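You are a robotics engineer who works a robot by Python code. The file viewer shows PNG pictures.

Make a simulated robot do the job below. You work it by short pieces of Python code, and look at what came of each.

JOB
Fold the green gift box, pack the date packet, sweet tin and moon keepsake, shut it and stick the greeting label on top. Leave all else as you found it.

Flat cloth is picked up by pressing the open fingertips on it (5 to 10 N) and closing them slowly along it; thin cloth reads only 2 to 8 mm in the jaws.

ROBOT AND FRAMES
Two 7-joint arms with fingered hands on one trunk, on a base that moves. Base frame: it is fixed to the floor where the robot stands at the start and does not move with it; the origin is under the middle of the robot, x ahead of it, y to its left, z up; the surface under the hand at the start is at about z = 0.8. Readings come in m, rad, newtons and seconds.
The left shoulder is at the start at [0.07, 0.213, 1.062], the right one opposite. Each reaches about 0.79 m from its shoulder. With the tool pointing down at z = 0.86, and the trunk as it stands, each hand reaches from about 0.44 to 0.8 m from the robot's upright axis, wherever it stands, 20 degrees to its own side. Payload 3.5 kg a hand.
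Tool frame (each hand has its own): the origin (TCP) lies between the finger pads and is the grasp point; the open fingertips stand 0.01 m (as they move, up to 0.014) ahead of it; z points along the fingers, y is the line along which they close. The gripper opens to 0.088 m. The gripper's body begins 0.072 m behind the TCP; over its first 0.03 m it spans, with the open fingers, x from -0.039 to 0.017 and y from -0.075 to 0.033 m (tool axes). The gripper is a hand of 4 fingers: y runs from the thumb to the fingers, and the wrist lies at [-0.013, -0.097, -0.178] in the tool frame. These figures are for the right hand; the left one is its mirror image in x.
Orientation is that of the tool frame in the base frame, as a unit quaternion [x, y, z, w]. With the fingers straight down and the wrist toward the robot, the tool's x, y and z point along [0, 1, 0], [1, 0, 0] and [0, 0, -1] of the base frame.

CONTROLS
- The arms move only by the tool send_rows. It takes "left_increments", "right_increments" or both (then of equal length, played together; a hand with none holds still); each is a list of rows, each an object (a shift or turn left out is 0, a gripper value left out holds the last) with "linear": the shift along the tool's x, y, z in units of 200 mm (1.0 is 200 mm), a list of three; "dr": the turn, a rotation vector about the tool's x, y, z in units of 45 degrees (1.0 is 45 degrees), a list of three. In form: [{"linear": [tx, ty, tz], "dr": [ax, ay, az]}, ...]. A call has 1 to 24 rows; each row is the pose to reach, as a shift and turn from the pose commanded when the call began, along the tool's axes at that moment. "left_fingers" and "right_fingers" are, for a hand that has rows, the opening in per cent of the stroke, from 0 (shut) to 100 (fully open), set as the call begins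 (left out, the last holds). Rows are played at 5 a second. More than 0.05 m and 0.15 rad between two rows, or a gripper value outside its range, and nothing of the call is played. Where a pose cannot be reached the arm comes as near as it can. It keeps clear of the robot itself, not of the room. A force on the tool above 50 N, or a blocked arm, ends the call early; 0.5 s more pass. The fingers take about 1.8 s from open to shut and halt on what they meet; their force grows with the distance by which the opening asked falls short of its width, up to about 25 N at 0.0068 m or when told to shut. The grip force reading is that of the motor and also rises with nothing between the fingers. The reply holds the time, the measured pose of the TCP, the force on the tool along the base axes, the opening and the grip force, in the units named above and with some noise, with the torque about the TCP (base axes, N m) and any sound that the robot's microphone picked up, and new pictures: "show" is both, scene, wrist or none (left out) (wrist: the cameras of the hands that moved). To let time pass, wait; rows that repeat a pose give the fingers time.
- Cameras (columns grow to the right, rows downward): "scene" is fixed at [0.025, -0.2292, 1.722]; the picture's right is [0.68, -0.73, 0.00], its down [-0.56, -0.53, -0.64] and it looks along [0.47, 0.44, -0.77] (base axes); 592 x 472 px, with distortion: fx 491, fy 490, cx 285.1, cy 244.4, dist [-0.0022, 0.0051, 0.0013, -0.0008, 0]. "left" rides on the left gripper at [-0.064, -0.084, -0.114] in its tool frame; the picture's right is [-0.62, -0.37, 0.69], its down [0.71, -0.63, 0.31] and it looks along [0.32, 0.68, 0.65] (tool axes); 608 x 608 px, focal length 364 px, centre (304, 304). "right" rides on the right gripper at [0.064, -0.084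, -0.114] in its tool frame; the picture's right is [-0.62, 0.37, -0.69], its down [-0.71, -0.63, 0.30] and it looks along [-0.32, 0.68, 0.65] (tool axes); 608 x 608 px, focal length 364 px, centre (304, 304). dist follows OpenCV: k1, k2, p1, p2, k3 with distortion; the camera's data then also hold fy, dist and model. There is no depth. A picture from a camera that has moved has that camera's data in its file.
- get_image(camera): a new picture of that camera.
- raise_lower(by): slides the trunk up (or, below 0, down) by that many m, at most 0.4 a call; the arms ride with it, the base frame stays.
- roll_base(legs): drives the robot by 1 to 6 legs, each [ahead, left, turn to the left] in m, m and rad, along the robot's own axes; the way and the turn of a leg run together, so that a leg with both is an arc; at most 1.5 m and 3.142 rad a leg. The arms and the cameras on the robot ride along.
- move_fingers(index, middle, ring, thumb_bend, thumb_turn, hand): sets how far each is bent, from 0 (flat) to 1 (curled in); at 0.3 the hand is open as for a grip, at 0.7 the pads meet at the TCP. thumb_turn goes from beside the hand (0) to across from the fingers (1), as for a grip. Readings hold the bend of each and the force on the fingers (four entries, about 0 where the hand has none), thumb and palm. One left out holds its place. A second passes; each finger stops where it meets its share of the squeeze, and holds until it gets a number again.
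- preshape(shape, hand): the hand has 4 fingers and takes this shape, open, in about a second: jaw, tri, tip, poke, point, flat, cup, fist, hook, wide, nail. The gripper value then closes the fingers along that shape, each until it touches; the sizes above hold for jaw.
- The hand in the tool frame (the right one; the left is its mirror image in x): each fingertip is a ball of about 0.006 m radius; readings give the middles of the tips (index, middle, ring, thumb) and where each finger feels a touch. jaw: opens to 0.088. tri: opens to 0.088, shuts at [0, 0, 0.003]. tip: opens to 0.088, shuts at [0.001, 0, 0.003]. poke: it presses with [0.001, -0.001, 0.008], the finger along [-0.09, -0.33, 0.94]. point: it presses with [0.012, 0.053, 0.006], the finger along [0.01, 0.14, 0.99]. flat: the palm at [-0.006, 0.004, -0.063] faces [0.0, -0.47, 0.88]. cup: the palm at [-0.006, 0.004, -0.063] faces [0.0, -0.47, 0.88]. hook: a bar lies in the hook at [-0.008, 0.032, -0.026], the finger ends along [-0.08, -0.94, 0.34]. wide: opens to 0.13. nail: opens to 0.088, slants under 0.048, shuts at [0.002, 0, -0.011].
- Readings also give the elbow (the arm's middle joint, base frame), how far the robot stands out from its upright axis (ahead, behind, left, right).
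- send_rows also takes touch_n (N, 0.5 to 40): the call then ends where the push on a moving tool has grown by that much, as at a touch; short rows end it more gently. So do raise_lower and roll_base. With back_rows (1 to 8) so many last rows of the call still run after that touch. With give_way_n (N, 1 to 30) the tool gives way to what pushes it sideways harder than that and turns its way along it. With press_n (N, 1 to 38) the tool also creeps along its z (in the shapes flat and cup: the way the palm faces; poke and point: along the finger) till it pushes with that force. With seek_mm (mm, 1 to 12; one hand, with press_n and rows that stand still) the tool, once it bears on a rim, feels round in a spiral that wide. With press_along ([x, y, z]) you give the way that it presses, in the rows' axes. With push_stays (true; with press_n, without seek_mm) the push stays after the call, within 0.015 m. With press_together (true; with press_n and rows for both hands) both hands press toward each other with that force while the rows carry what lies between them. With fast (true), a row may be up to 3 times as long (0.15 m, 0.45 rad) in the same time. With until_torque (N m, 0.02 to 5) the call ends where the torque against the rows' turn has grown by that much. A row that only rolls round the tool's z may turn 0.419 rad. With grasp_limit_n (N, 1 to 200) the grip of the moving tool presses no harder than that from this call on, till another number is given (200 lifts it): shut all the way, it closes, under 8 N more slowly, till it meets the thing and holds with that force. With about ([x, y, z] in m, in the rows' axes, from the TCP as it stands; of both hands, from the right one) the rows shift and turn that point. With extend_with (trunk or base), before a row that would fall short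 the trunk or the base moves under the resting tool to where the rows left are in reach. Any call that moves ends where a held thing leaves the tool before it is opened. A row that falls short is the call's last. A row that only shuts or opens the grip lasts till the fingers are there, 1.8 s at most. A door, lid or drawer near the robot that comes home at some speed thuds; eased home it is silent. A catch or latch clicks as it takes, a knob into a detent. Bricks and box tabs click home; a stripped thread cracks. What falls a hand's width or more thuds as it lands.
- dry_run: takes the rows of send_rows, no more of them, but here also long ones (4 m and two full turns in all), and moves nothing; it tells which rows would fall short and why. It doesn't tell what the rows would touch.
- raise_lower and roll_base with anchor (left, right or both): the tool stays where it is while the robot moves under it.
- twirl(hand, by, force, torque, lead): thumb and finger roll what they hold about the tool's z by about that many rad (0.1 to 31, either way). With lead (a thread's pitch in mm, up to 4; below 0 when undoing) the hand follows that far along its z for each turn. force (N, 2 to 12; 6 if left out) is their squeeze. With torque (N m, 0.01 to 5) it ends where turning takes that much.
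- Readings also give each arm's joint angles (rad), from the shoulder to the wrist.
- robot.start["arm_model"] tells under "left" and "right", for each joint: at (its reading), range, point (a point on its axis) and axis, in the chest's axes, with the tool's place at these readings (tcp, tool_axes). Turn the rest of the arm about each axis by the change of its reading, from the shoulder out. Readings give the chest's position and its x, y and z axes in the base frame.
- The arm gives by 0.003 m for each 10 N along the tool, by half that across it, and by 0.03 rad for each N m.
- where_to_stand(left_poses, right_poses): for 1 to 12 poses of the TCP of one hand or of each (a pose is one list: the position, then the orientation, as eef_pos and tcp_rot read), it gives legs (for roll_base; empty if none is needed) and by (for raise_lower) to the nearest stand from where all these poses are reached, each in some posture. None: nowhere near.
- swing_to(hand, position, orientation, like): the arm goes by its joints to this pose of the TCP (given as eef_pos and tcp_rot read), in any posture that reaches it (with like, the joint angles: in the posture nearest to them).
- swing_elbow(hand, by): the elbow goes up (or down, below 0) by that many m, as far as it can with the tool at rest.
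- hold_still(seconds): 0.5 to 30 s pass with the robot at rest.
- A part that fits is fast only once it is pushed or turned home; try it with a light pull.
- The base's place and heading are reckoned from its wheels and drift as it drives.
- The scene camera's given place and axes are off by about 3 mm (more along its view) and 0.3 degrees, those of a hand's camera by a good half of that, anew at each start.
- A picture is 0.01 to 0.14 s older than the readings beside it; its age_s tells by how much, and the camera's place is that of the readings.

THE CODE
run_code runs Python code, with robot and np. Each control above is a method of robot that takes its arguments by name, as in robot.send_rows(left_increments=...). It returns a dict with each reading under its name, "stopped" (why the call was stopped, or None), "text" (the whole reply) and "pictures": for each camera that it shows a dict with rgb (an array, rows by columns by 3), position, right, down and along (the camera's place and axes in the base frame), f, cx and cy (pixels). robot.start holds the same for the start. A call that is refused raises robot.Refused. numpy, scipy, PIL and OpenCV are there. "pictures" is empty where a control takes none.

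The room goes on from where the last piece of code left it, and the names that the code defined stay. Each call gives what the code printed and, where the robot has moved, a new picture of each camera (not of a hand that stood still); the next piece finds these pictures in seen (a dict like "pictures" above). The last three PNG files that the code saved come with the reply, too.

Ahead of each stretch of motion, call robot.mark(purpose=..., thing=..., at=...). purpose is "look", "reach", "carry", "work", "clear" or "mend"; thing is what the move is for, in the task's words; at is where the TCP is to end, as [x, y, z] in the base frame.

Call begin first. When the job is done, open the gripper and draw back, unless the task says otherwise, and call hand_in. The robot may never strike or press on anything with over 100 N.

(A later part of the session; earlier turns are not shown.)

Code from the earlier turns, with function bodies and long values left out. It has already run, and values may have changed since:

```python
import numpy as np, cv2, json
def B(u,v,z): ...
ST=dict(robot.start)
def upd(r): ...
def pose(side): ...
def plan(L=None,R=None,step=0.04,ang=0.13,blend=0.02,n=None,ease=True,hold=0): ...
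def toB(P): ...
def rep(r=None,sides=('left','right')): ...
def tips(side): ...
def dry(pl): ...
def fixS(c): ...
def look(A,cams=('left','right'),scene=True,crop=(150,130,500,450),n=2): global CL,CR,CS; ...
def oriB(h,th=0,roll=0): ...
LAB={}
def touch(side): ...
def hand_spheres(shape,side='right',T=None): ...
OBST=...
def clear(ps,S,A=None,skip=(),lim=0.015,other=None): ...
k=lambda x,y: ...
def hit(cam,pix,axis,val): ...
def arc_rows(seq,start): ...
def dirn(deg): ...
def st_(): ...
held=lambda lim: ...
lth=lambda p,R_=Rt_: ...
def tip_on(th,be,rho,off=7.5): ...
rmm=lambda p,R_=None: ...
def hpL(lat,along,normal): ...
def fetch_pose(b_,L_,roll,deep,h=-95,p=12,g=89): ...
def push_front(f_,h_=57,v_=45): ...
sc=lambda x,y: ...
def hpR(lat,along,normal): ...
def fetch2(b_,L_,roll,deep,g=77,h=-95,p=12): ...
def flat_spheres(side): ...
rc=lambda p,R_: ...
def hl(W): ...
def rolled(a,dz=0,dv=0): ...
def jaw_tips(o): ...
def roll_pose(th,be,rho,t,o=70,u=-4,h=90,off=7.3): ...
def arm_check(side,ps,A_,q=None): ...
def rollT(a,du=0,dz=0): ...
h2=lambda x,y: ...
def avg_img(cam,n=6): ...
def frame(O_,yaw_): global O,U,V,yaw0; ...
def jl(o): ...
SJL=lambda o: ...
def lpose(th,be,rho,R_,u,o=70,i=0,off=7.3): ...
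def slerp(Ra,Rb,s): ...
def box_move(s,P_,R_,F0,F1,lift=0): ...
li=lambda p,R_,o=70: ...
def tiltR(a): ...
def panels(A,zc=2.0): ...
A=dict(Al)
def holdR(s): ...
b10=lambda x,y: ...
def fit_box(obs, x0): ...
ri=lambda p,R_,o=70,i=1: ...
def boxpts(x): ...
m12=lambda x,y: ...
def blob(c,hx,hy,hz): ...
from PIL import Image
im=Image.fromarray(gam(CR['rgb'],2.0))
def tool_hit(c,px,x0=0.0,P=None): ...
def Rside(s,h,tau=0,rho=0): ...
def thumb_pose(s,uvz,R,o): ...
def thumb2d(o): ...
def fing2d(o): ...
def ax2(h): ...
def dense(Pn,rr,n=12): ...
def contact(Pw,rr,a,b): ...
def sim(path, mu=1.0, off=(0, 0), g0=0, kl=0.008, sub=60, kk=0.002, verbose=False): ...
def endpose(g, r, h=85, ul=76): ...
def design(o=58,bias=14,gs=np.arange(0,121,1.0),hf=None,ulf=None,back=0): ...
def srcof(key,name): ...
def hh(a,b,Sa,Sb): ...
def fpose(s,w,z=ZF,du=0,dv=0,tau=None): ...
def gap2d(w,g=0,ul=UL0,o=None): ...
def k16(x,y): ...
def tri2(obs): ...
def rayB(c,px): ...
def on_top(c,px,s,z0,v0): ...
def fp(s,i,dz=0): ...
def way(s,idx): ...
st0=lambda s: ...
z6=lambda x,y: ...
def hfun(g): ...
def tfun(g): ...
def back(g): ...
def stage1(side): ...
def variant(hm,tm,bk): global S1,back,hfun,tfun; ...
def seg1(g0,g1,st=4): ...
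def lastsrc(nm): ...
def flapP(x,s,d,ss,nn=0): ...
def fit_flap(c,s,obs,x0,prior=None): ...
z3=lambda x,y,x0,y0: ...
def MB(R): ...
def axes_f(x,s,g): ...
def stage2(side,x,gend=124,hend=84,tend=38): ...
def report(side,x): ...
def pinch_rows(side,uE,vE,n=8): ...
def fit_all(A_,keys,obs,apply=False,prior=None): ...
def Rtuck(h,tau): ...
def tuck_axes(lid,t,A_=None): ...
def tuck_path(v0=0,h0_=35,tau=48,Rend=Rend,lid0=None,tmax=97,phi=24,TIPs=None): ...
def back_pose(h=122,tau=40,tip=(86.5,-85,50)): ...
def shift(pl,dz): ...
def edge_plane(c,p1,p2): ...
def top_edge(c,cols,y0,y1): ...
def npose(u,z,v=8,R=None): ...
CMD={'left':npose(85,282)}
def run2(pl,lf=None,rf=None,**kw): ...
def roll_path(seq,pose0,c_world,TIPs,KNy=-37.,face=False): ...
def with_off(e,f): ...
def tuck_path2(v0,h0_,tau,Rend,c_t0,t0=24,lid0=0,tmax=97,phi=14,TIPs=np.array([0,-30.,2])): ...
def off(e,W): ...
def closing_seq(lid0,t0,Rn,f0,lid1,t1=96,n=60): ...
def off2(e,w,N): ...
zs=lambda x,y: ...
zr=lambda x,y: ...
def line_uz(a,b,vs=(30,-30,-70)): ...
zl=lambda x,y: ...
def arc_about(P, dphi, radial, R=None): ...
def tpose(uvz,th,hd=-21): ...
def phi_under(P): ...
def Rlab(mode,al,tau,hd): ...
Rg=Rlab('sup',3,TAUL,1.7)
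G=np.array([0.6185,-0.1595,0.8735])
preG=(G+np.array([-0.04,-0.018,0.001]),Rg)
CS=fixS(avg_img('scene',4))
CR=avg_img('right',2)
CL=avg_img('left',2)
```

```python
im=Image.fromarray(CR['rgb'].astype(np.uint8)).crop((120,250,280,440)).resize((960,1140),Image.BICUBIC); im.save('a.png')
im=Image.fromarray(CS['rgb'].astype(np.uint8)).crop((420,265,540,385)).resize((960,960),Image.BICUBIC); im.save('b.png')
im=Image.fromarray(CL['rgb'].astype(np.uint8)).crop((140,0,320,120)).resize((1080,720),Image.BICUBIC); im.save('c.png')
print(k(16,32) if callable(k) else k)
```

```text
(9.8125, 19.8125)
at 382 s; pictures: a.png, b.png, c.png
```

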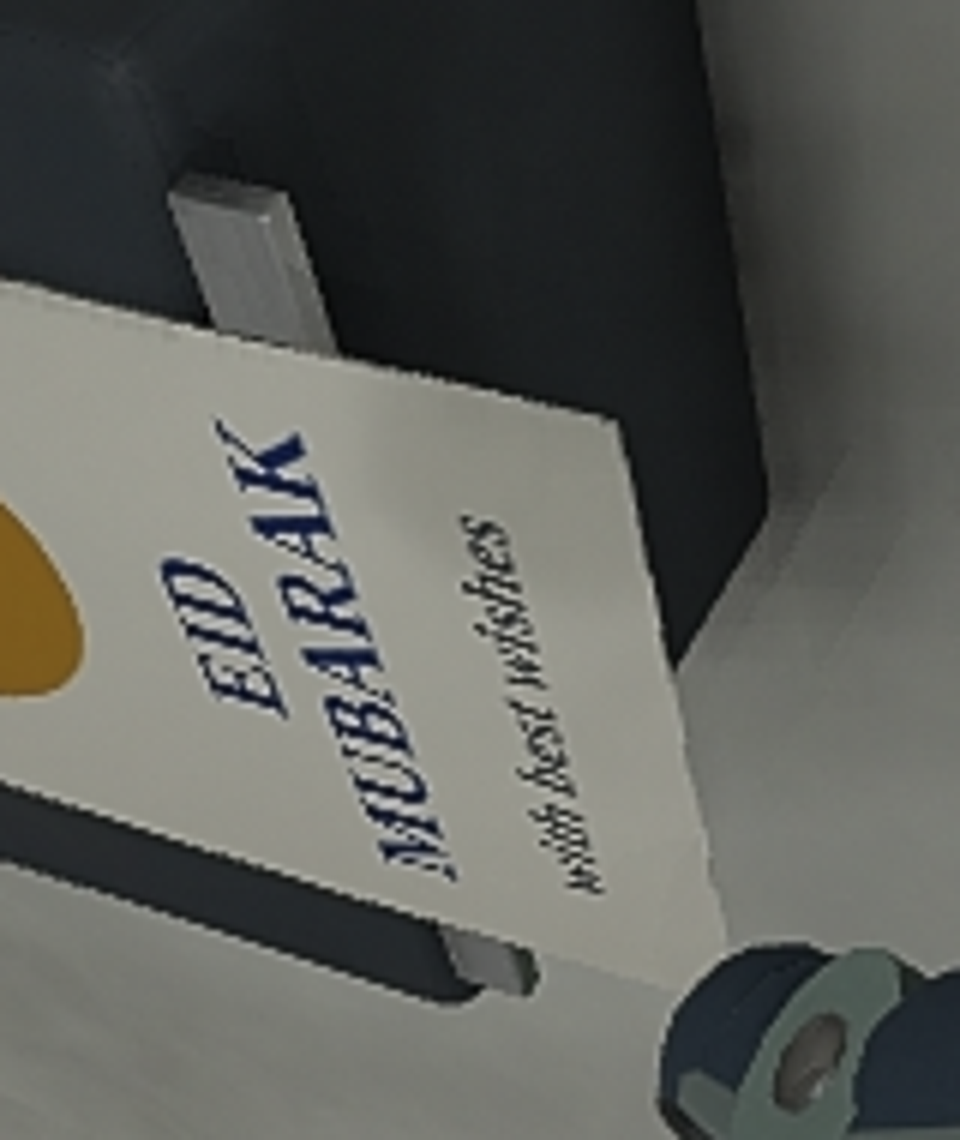

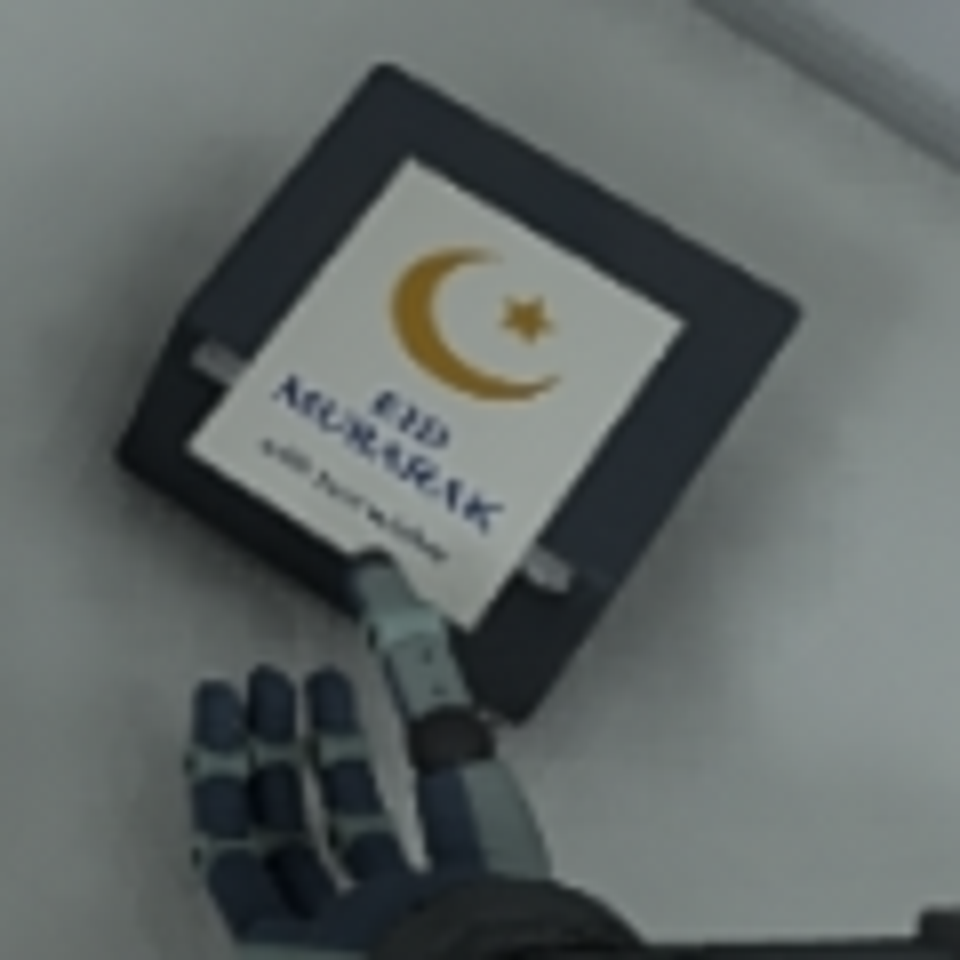

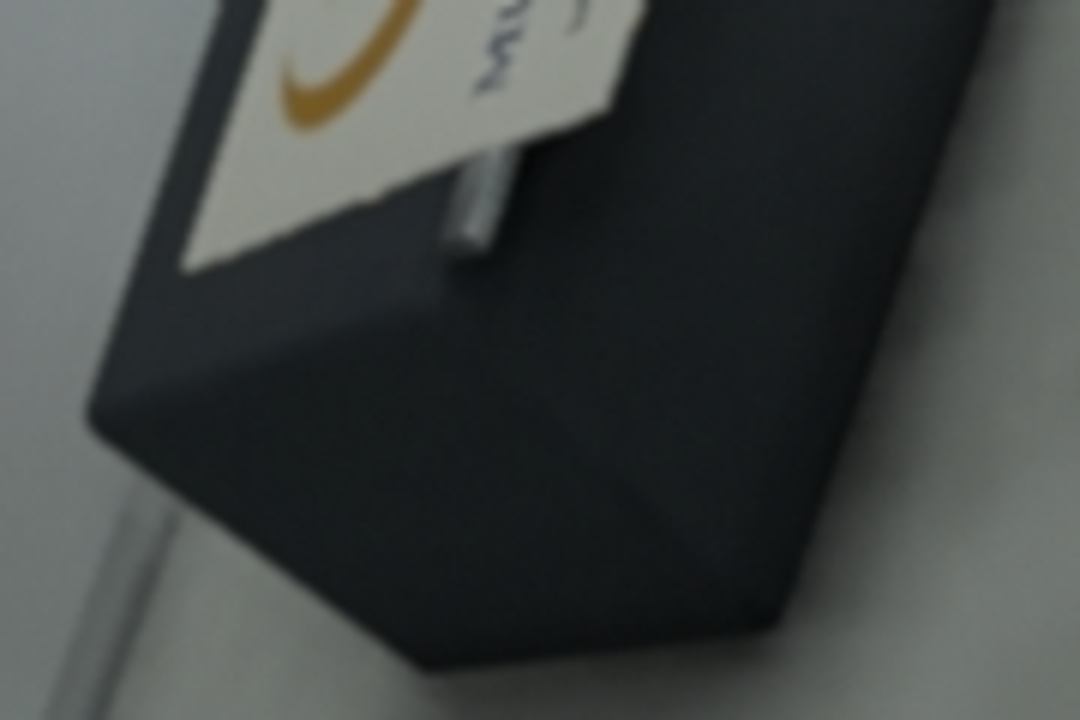

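```python
fR=lambda x,y:(120+(x+0.5)/6-0.5,250+(y+0.5)/6-0.5)
fS=lambda x,y:(420+(x+0.5)/8-0.5,265+(y+0.5)/8-0.5)
fL=lambda x,y:(140+(x+0.5)/6-0.5,0+(y+0.5)/6-0.5)
def W3(obs):
    b_,e_=tri2(obs); return np.round(B(*b_),4),e_
print('near right',W3([(CR,fR(617,421)),(CS,fS(471,629))]))
print('near left',W3([(CL,fL(609,105)),(CS,fS(186,448))]))
print('far left',W3([(CL,fL(183,272)),(CS,fS(411,156))]))
print('bar right front',W3([(CR,fR(270,218)),(CS,fS(558,588))]))
print('bar left front',W3([(CL,fL(478,245)),(CS,fS(195,358)),(CR,fR(520,990))]))
print(np.round(B(*hit(CR,fR(270,218),2,72.5)),4),np.round(B(*hit(CR,fR(617,421),2,73.5)),4))
print(np.round(jaw_tips(0),4))
for Gx in (0.6185,0.6165):
    g=np.array([Gx,-0.1595,0.8735])
    for o in (45,20,0): print(Gx,o,np.round(jaw_tips(o)@Rg.T+g,4).tolist())
```

```text
near right (array([ 0.6034, -0.198 ,  0.878 ]), [0.3, 0.3])
near left (array([ 0.6033, -0.1211,  0.8727]), [0.2, 0.2])
far left (array([ 0.7199, -0.1178,  0.8733]), [0.8, 0.8])
bar right front (array([ 0.6276, -0.2079,  0.8777]), [0.1, 0.1])
bar left front (array([ 0.6273, -0.1078,  0.8735]), [2.0, 1.0, 2.0])
[ 0.6327 -0.2022  0.8725] [ 0.6069 -0.1924  0.8735]
[[  5.   6.   3.]
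 [ -9.   6.   3.]
 [-23.   6.   0.]
 [  0.  -7.   2.]]
0.6185 45 [[4.908, -1.7413, -24.7335], [-4.775, 8.3799, -24.6926], [-16.6004, 16.4293, -24.0857], [3.4408, 1.2631, 27.1096]]
0.6185 20 [[5.4704, -1.7246, -13.9983], [-4.1996, 8.397, -13.7077], [-16.0249, 16.4464, -13.1008], [2.8785, 1.2464, 16.3743]]
0.6185 0 [[5.9203, -1.7112, -5.4101], [-3.7392, 8.4107, -4.9198], [-15.5646, 16.4601, -4.3128], [2.4286, 1.2331, 7.7861]]
0.6165 45 [[4.906, -1.7413, -24.7335], [-4.777, 8.3799, -24.6926], [-16.6024, 16.4293, -24.0857], [3.4388, 1.2631, 27.1096]]
0.6165 20 [[5.4684, -1.7246, -13.9983], [-4.2016, 8.397, -13.7077], [-16.0269, 16.4464, -13.1008], [2.8765, 1.2464, 16.3743]]
0.6165 0 [[5.9183, -1.7112, -5.4101], [-3.7412, 8.4107, -4.9198], [-15.5666, 16.4601, -4.3128], [2.4266, 1.2331, 7.7861]]
at 382 s; pictures: none, as the robot has not moved
```

```python
G=np.array([0.615,-0.1605,0.8755]); CMD.pop('right',None); CMD.pop('left',None)
PL,RL=pose('left')
LW=(B(40,115,140),oriB(-50,0))
pl=plan(L=[(PL+np.array([0,0,0.028]),RL),LW],R=[(G,Rg)],step=0.03,ang=0.12,blend=0.015)
print(len(pl['left']),[np.round(toB(p[0])).tolist() for p in pl['left']])
print(dry(pl))
robot.mark(purpose='reach',thing='greeting label',at=G.tolist())
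r=run2(pl)
print(np.round(tips('right'),4), pose('right')[0])
```

```text
8 [[-43.0, -43.0, 103.0], [-33.0, -24.0, 118.0], [-20.0, 2.0, 122.0], [-6.0, 27.0, 126.0], [7.0, 53.0, 130.0], [21.0, 78.0, 134.0], [34.0, 104.0, 138.0], [40.0, 115.0, 140.0]]
every row is in reach
left fingertips at the last pose, as now bent (base frame): [[0.519, 0.205, 0.937], [0.531, 0.213, 0.937], [0.542, 0.22, 0.94], [0.492, 0.258, 0.937]]
right fingertips at the last pose, as now bent (base frame): [[0.619, -0.162, 0.848], [0.609, -0.152, 0.848], [0.597, -0.144, 0.849], [0.618, -0.158, 0.9]]
t=384.1 stopped: None
   | left joints allow a turn about the tool's z of: [2.793, -4.887]
   | right joints allow a turn about the tool's z of: [1.396, -2.793]
  left B [ 39.9 116.5 140.1] ang [-57.4  -0.3  -0. ] F [0.6, 0.3, 0.2] open 0.0464 ff [0.0, 0.0, 0.0, 0.1, 0.0, 0.0] q [ 1.95  0.97  0.84  1.74  0.49 -0.27 -1.72]
  right B [ 196.7 -257.9   74.1] ang [-136.3  -87.    -2. ] F [0.7, -0.4, 0.2] open 0.0393 ff [0.0, 0.1, 0.1, 0.0, 0.0, 0.1] q [ 1.56  0.69  0.7   1.46 -0.19 -0.03  1.68]
[[ 0.6174 -0.1619  0.8479]
 [ 0.6085 -0.1518  0.8483]
 [ 0.5965 -0.1431  0.8493]
 [ 0.6161 -0.1575  0.8997]] [ 0.613  -0.1602  0.8741]
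at 384 s; pictures: scene, right, left
```

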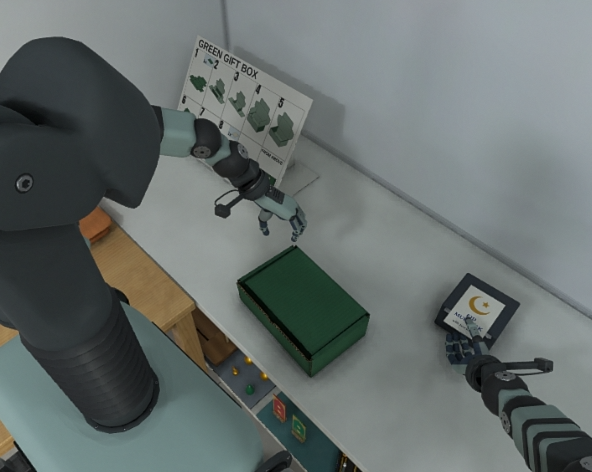

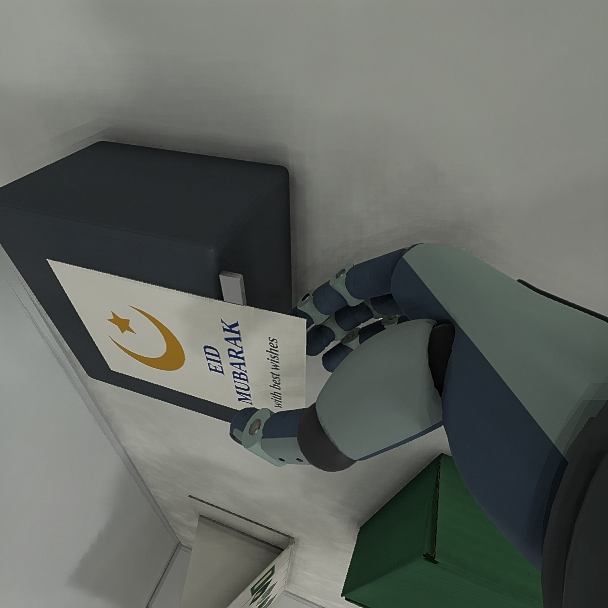

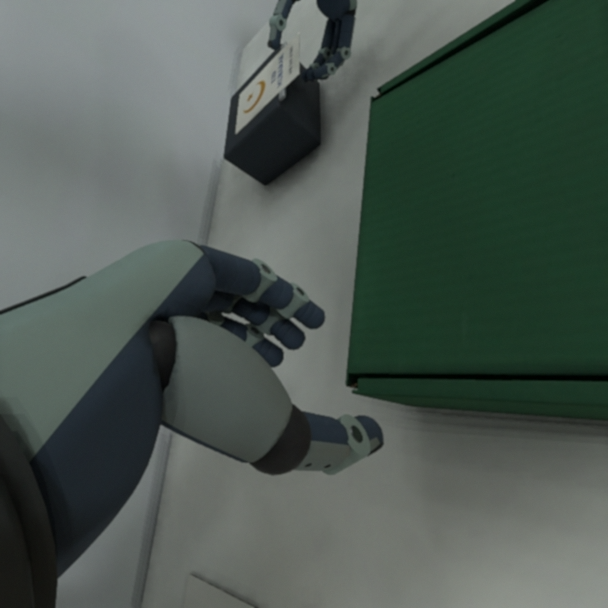

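```python
print(A)
look(A,crop=(210,220,400,400))
Image.fromarray(CS['rgb'].astype(np.uint8)).crop((220,230,390,390)).resize((1020,960),Image.BICUBIC).save('a.png')
```

```text
{'f': 85.53406415486037, 'efl': 90, 'efr': np.float64(88.51321227285892), 'b': 86.20867888726835, 'lid': 96.76342362139556, 'ebl': 90, 'ebr': np.float64(90.33170772957531), 'sr': 90, 'tr': 90, 'ir': 90, 'sl': 90, 'tl': 90, 'il': 90, 'dl': 87.9876325453569, 'dr': 84.95082244526532, 'tuck': 84}
at 384 s; pictures: b.png, c.png, a.png
```

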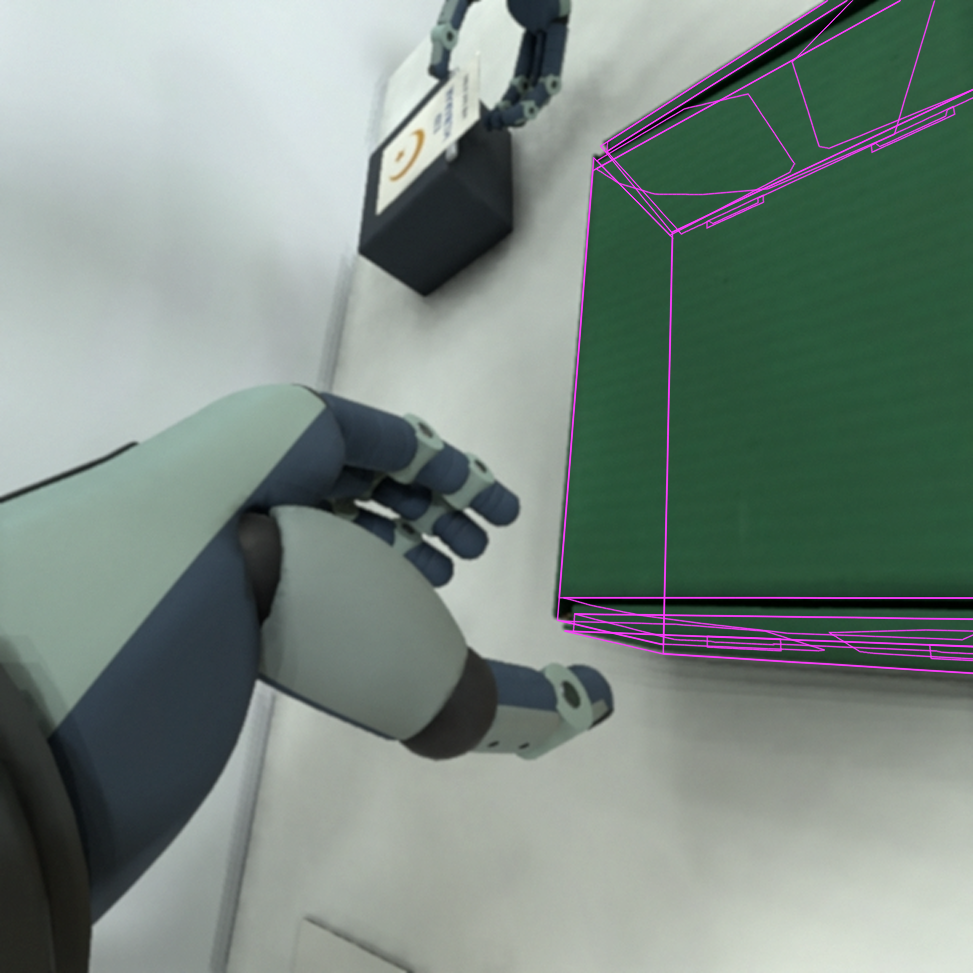

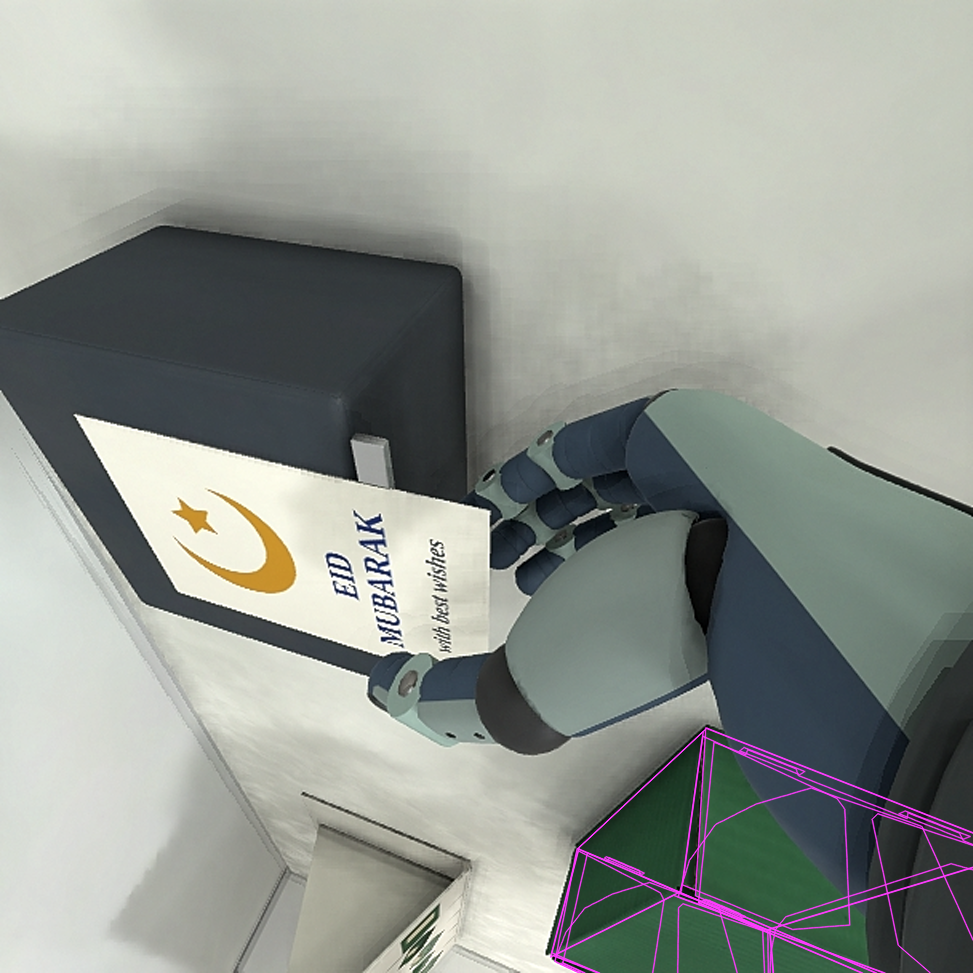

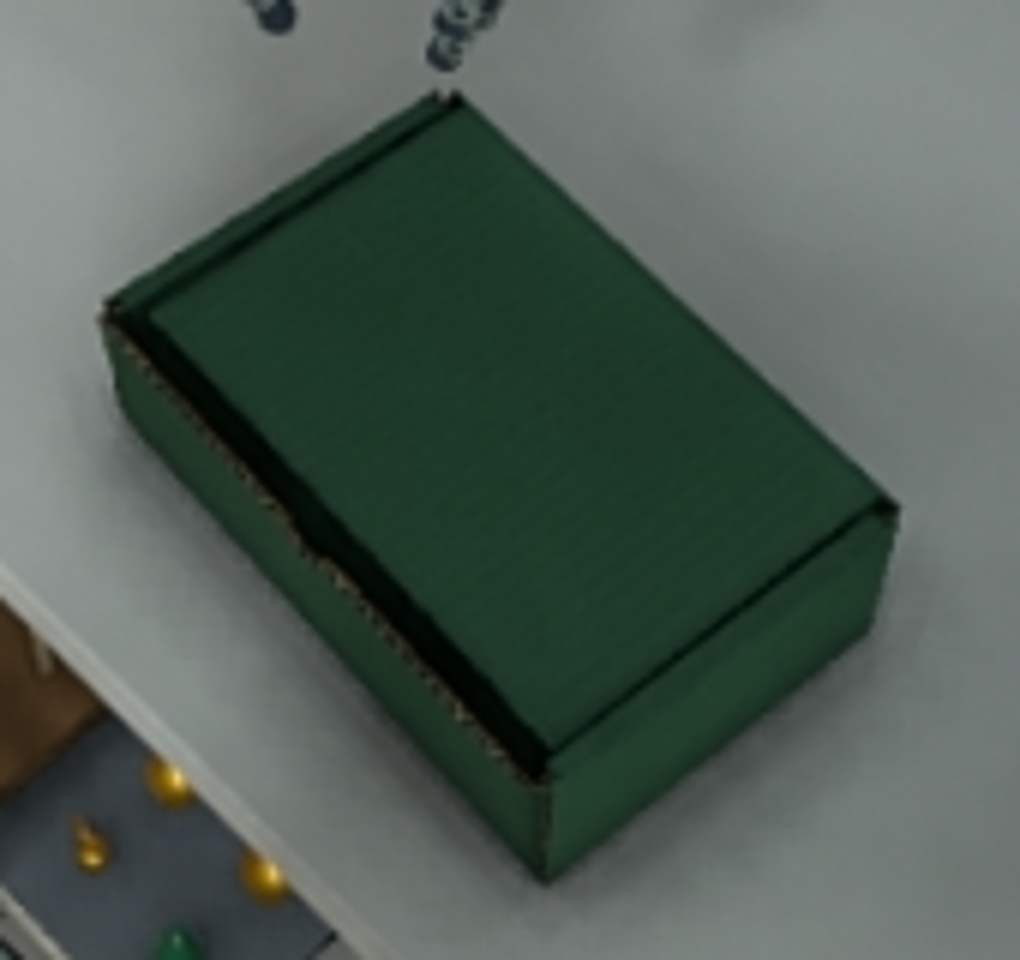

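```python
G2=G+np.array([0.002,0,0.001])
robot.mark(purpose='reach',thing='greeting label',at=G2.tolist())
r=run2({'right':[(G2,Rg)]*5},rf=0,grasp_limit_n=15)
print(np.round(tips('right'),4), pose('right')[0], touch('right'), ST['right_grip force'] if 'right_grip force' in ST else [k_ for k_ in ST if 'right' in k_])
```

```text
t=385.6 stopped: None
   | right joints allow a turn about the tool's z of: [1.396, -2.793]
  right B [ 201.9 -258.    74.4] ang [-136.4  -87.    -1.9] F [-1.4, -0.5, 0.2] open 0.0011 ff [0.4, 0.1, 0.0, 0.0, 0.0, 0.0] q [ 1.56  0.69  0.71  1.45 -0.19 -0.04  1.69]
[[ 0.6242 -0.1613  0.8686]
 [ 0.6141 -0.1522  0.8688]
 [ 0.6023 -0.1444  0.8688]
 [ 0.6204 -0.1592  0.8843]] [ 0.6181 -0.161   0.8744] [[209.1, -257.7, 39.0], None, None, None] ['right_eef_pos', 'right_tcp_rot', 'right_force', 'right_ft_torque', 'right_opening', 'right_gripper_force', 'right_shape', 'right_bend', 'right_finger forces', 'right_fingertips', 'right_joint angles', 'right_elbow', "right joints allow a turn about the tool's z of", 'right_mean force', 'right_touch', 'right_still pressing with', 'stopped in row 4 (right hand)']
at 386 s; pictures: scene, right
```

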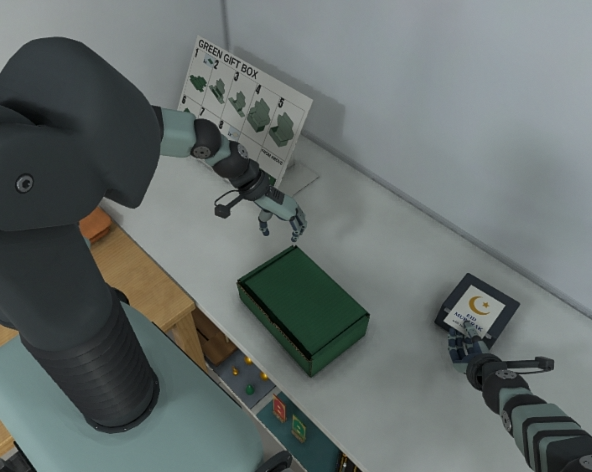

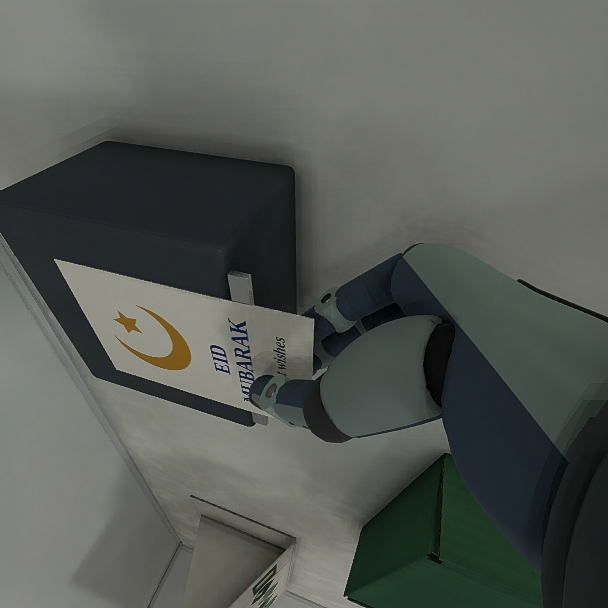

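```python
r=robot.get_image(camera='right'); print(r['text'][:1500])
CR=avg_img('right',2); CL=avg_img('left',3)
Image.fromarray(CR['rgb'].astype(np.uint8)).crop((180,240,400,460)).resize((1100,1100),Image.BICUBIC).save('a.png')
Image.fromarray(CL['rgb'].astype(np.uint8)).crop((210,0,380,150)).resize((1020,900),Image.BICUBIC).save('b.png')
```

```text
taken
at 386 s; pictures: a.png, b.png
```

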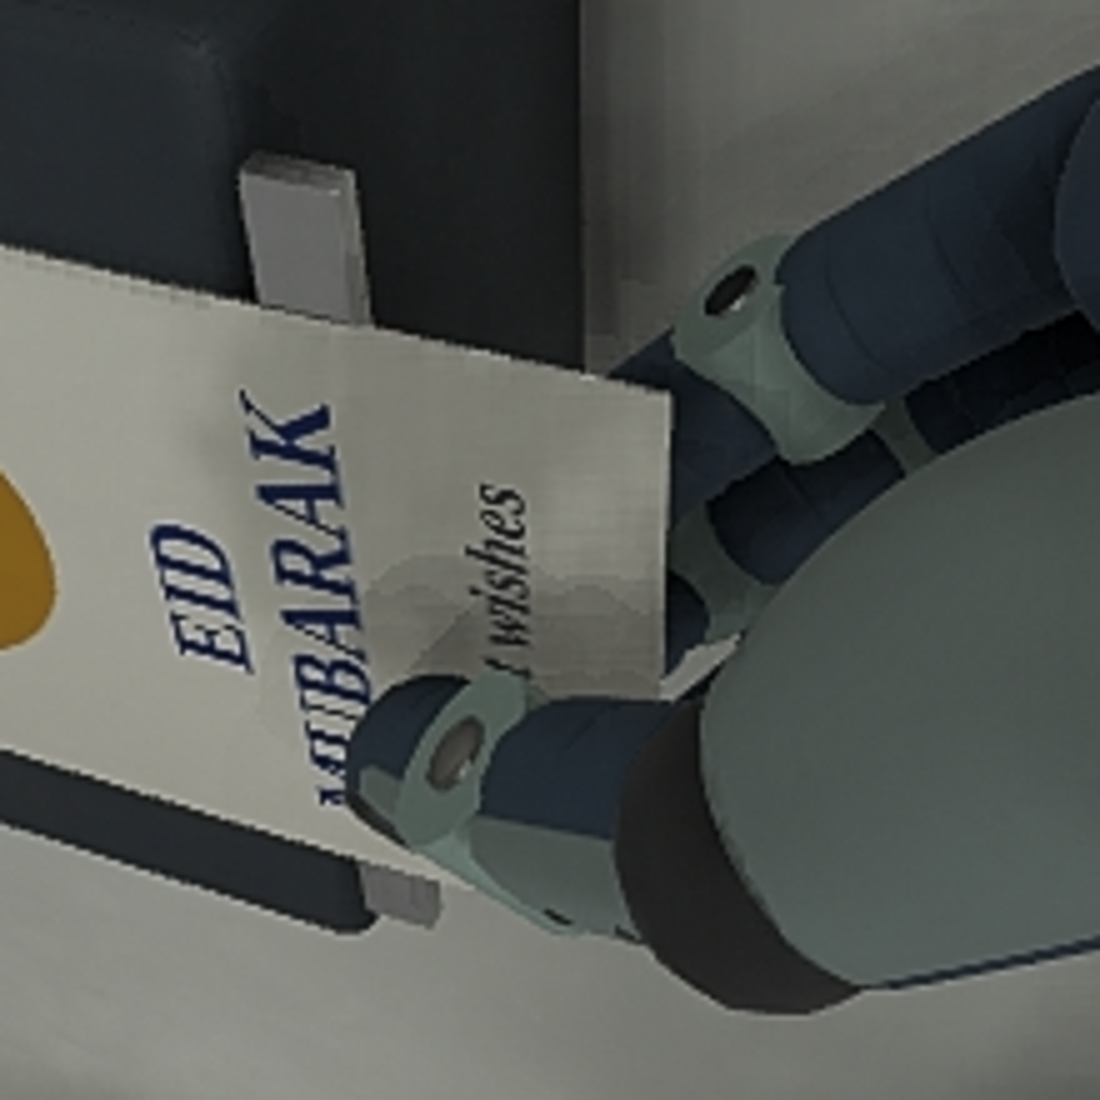

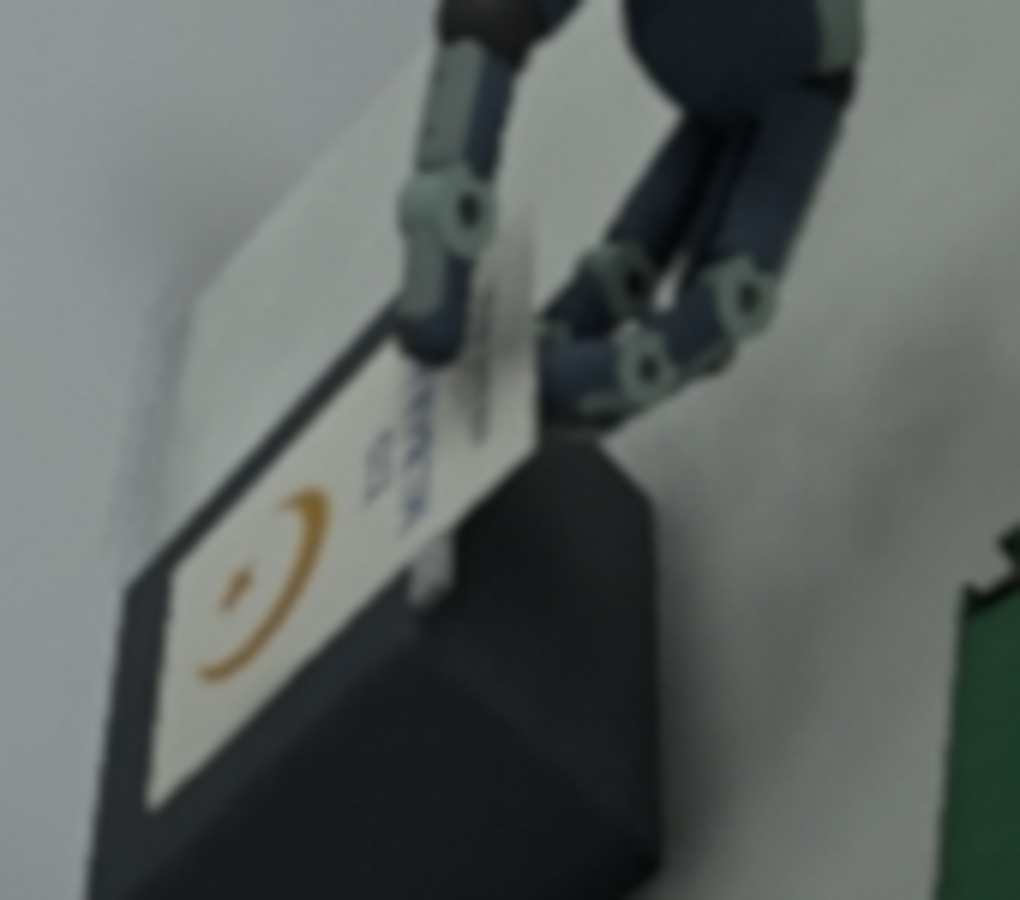

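```python
r=upd(robot.hold_still(seconds=0.6)); rep(r,('right',))
print(np.round(tips('right'),4), pose('right')[0], touch('right'), ST['right_gripper_force'], ST['right_bend'], ST['right_mean force'])
```

```text
t=386.2 stopped: None
  right B [ 200.9 -257.2   74.8] ang [-136.3  -86.9   -2.1] F [-0.8, 1.3, 0.0] open 0.0 ff [10.1, 2.1, 1.2, 0.0, 11.1, 0.1] q [ 1.56  0.69  0.71  1.45 -0.18 -0.04  1.69]
[[ 0.624  -0.1627  0.8736]
 [ 0.6126 -0.1529  0.8739]
 [ 0.6025 -0.1426  0.8755]
 [ 0.6202 -0.1594  0.8814]] [ 0.6172 -0.1601  0.8748] [[208.7, -258.7, 75.2], [195.9, -249.1, 76.6], [185.7, -243.8, 78.4], [202.6, -256.3, 77.4]] 14.7 [0.71, 0.71, 0.71, 0.7, 1.0] [-0.18, 0.36, -0.07]
at 386 s; pictures: scene
```

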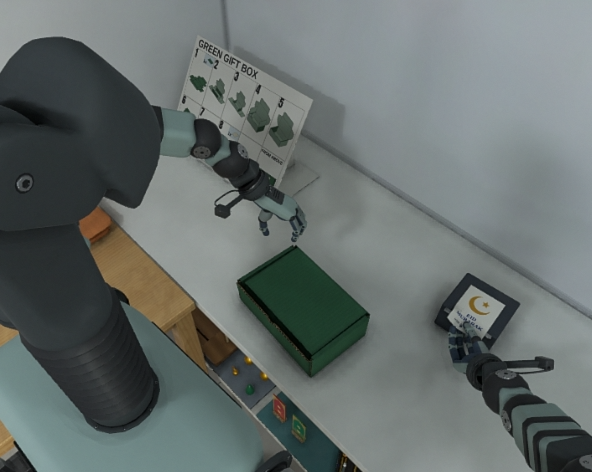

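```python
CR=avg_img('right',2); CL=avg_img('left',3)
Image.fromarray(CR['rgb'].astype(np.uint8)).crop((30,200,400,480)).resize((1110,840),Image.BICUBIC).save('a.png')
Image.fromarray(CL['rgb'].astype(np.uint8)).crop((210,0,380,150)).resize((1020,900),Image.BICUBIC).save('b.png')
```

```text
at 386 s; pictures: a.png, b.png
```

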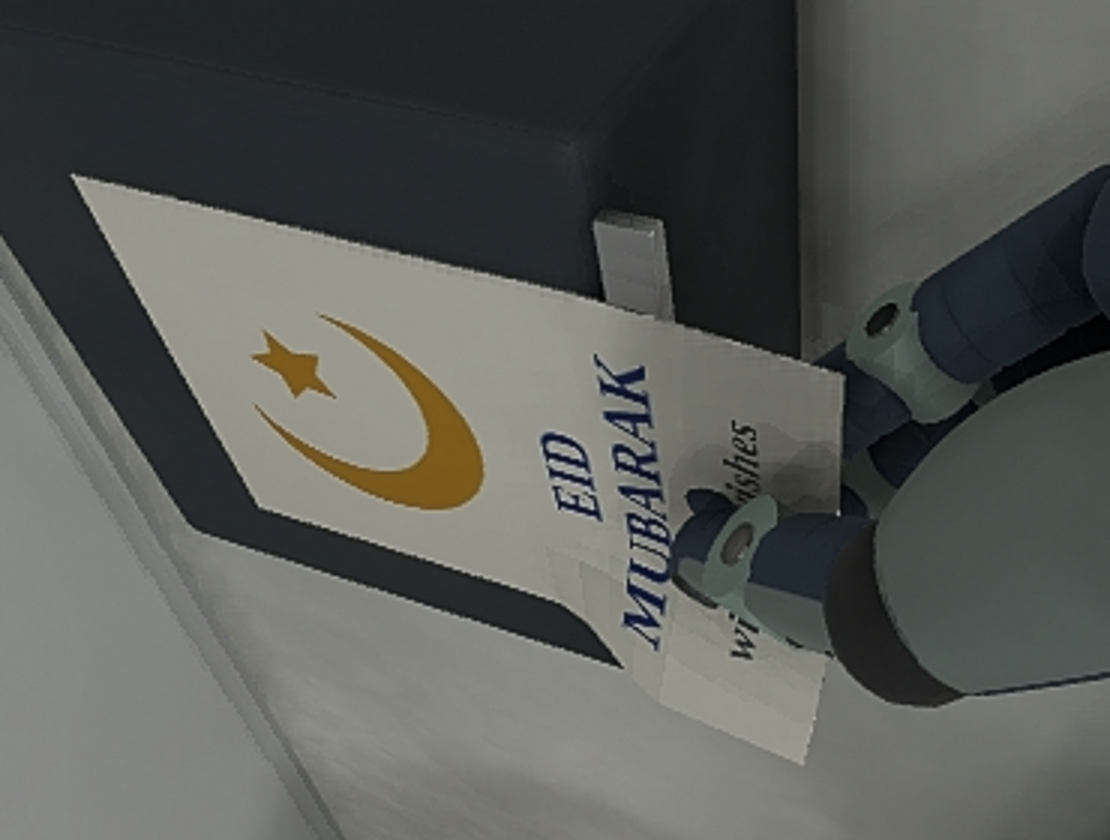

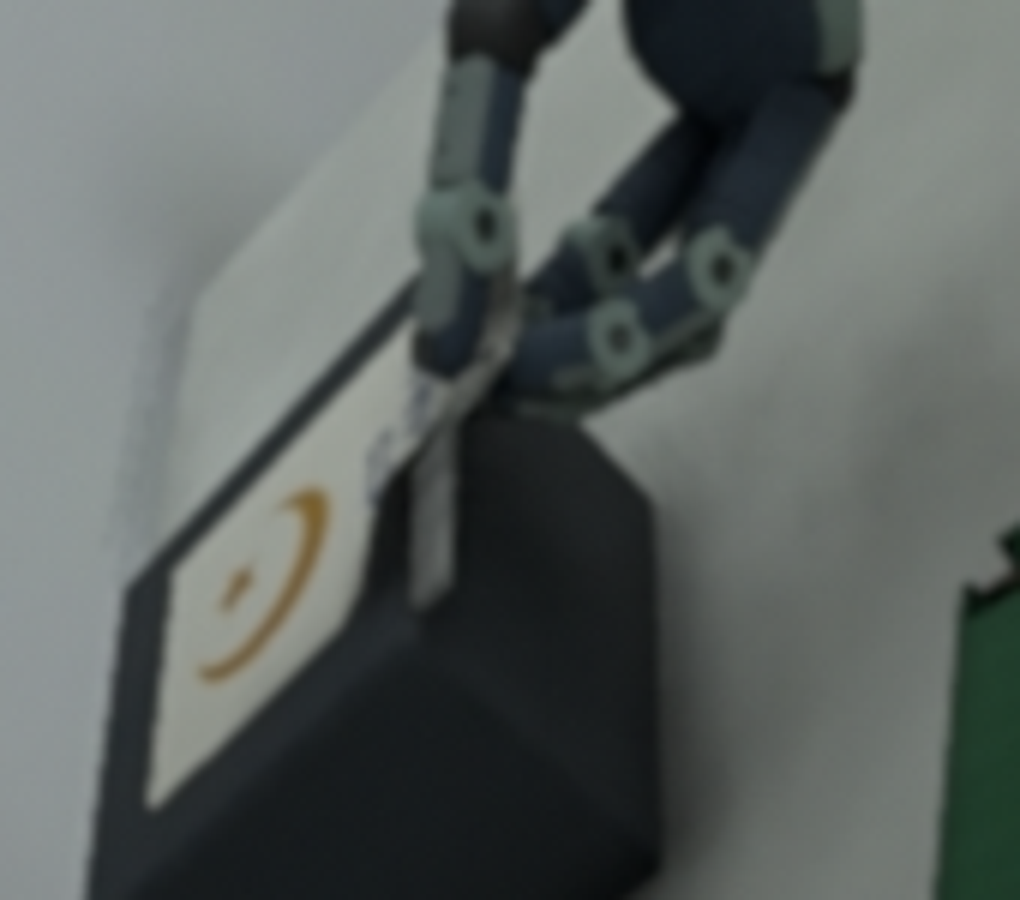

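```python
print(lastsrc('hand_spheres')); print(lastsrc('clear'))
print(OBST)
```

```text
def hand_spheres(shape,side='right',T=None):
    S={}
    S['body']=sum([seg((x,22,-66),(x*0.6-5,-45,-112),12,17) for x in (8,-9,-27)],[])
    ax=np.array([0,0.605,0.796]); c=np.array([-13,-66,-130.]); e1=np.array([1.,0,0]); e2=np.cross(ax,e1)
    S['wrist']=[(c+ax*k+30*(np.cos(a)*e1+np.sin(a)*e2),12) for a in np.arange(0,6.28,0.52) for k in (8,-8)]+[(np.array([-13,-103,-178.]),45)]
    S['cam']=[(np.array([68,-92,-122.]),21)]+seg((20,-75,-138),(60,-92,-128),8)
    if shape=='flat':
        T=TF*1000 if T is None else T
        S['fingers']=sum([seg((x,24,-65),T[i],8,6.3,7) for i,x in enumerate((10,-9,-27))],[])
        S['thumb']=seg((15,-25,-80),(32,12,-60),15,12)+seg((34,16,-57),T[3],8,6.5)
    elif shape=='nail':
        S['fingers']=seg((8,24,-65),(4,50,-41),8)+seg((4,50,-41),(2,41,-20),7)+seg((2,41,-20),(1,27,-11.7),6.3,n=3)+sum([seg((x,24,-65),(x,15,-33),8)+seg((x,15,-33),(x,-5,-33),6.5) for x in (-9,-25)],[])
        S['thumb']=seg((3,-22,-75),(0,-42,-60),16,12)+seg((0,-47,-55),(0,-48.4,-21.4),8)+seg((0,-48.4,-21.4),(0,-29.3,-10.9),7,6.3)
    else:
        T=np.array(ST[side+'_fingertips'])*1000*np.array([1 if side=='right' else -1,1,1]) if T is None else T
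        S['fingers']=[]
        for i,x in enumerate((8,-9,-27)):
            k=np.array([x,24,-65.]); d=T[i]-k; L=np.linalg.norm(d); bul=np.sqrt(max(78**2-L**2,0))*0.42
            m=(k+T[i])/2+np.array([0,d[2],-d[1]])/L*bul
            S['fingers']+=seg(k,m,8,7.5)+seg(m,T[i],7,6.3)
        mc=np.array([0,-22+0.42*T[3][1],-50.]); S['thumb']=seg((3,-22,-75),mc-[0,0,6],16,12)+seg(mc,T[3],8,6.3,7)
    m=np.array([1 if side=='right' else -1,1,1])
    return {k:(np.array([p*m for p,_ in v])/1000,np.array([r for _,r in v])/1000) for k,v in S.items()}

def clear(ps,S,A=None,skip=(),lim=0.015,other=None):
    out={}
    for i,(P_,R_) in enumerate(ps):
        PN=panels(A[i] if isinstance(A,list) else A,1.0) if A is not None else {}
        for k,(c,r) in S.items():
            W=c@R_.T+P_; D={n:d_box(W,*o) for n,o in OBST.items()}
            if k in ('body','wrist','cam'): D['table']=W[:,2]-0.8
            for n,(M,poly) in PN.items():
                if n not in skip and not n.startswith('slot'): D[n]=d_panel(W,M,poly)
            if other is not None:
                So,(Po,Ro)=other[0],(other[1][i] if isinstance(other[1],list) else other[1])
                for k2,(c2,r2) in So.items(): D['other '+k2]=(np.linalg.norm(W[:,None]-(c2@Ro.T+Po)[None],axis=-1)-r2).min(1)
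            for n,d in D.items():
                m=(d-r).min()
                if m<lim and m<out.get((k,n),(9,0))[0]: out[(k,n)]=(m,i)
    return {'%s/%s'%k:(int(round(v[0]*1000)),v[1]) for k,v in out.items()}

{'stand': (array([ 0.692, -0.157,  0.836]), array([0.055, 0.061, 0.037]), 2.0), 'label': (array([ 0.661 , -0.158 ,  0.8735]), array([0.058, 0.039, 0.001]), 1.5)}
at 386 s; pictures: none, as the robot has not moved
```

```python
OBST['bar']=(np.array([0.633,-0.157,0.8715]),np.array([0.0055,0.05,0.002]),1.7)
OB_label=OBST.pop('label')
SR0=hand_spheres('jaw','right')
Pg,Rg_m=pose('right')
def peel_pose(h):
    al=3+22*min(1,h/0.03)
    return (G2+np.array([h*np.tan(np.radians(20))*min(1,0.6+h/0.05),0,h]),Rlab('sup',al,42,1.7))
hs=np.arange(0.006,0.0781,0.006)
ps=[peel_pose(h) for h in hs]
for h,p in zip(hs,ps): print(round(h,3),np.round(p[0],4),clear([p],SR0))
print(clear([(Pg,Rg_m)],SR0))
print(dry({'right':ps}))
```

```text
0.006 [ 0.6186 -0.1605  0.8825] {'fingers/stand': (8, 0), 'fingers/bar': (1, 0), 'thumb/bar': (10, 0)}
0.012 [ 0.6207 -0.1605  0.8885] {'fingers/stand': (10, 0), 'fingers/bar': (4, 0)}
0.018 [ 0.6233 -0.1605  0.8945] {'fingers/stand': (14, 0), 'fingers/bar': (9, 0)}
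0.024 [ 0.6257 -0.1605  0.9005] {'fingers/bar': (13, 0)}
0.03 [ 0.6279 -0.1605  0.9065] {}
0.036 [ 0.6301 -0.1605  0.9125] {}
0.042 [ 0.6323 -0.1605  0.9185] {}
0.048 [ 0.6345 -0.1605  0.9245] {}
0.054 [ 0.6367 -0.1605  0.9305] {}
0.06 [ 0.6388 -0.1605  0.9365] {}
0.066 [ 0.641  -0.1605  0.9425] {}
0.072 [ 0.6432 -0.1605  0.9485] {}
0.078 [ 0.6454 -0.1605  0.9545] {}
{'fingers/stand': (7, 0), 'fingers/bar': (-3, 0), 'thumb/stand': (13, 0), 'thumb/bar': (5, 0)}
every row is in reach
right fingertips at the last pose, as now bent (base frame): [[0.649, -0.163, 0.951], [0.639, -0.153, 0.955], [0.63, -0.143, 0.961], [0.649, -0.16, 0.96]]
at 386 s; pictures: scene
```

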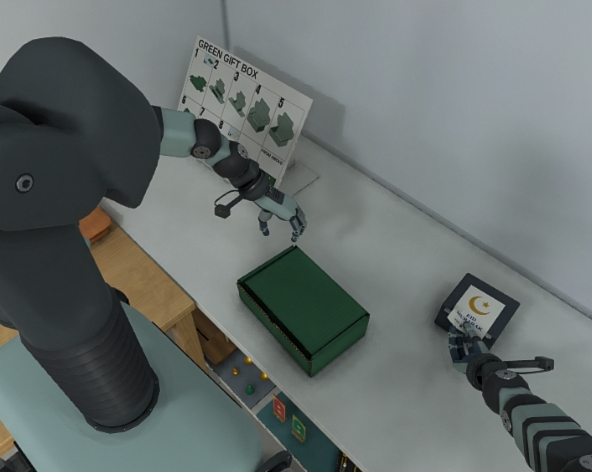

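```python
robot.mark(purpose='work',thing='greeting label',at=ps[9][0].tolist())
r=run2({'right':ps[:10]},touch_n=7,grasp_limit_n=11)
print(np.round(tips('right'),4), pose('right')[0], touch('right'), ST['right_gripper_force'])
CR=avg_img('right',2); CL=avg_img('left',3)
Image.fromarray(CR['rgb'].astype(np.uint8)).resize((973,973),Image.BICUBIC).save('a.png')
Image.fromarray(CL['rgb'].astype(np.uint8)).crop((170,0,380,170)).resize((1050,850),Image.BICUBIC).save('b.png')
```

```text
t=387.2 stopped: stopped in row 2 (right hand): the force on the tool changed by as much as was asked; the commanded pose now lies on the row's line, as far along as the tool got
   | right joints allow a turn about the tool's z of: [1.396, -2.967]
   | stopped in row 2 (right hand): the force on the tool changed by as much as was asked; the commanded pose now lies on the row's line, as far along as the tool got
  right B [ 199.  -257.6   74.6] ang [-136.5  -83.1   -4.6] F [-0.5, -1.1, -0.7] open 0.0 ff [8.0, 3.2, 2.2, 0.1, 10.7, 0.1] q [ 1.59  0.68  0.71  1.45 -0.12 -0.09  1.74]
[[ 0.6223 -0.163   0.8728]
 [ 0.6107 -0.1515  0.8703]
 [ 0.5999 -0.1433  0.8787]
 [ 0.6177 -0.16    0.88  ]] [ 0.6153 -0.1603  0.8746] [[207.0, -259.2, 77.2], [192.7, -249.1, 74.5], [184.4, -243.8, 77.0], [201.7, -255.6, 75.9]] 11.5
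at 387 s; pictures: scene, right, a.png, b.png
```

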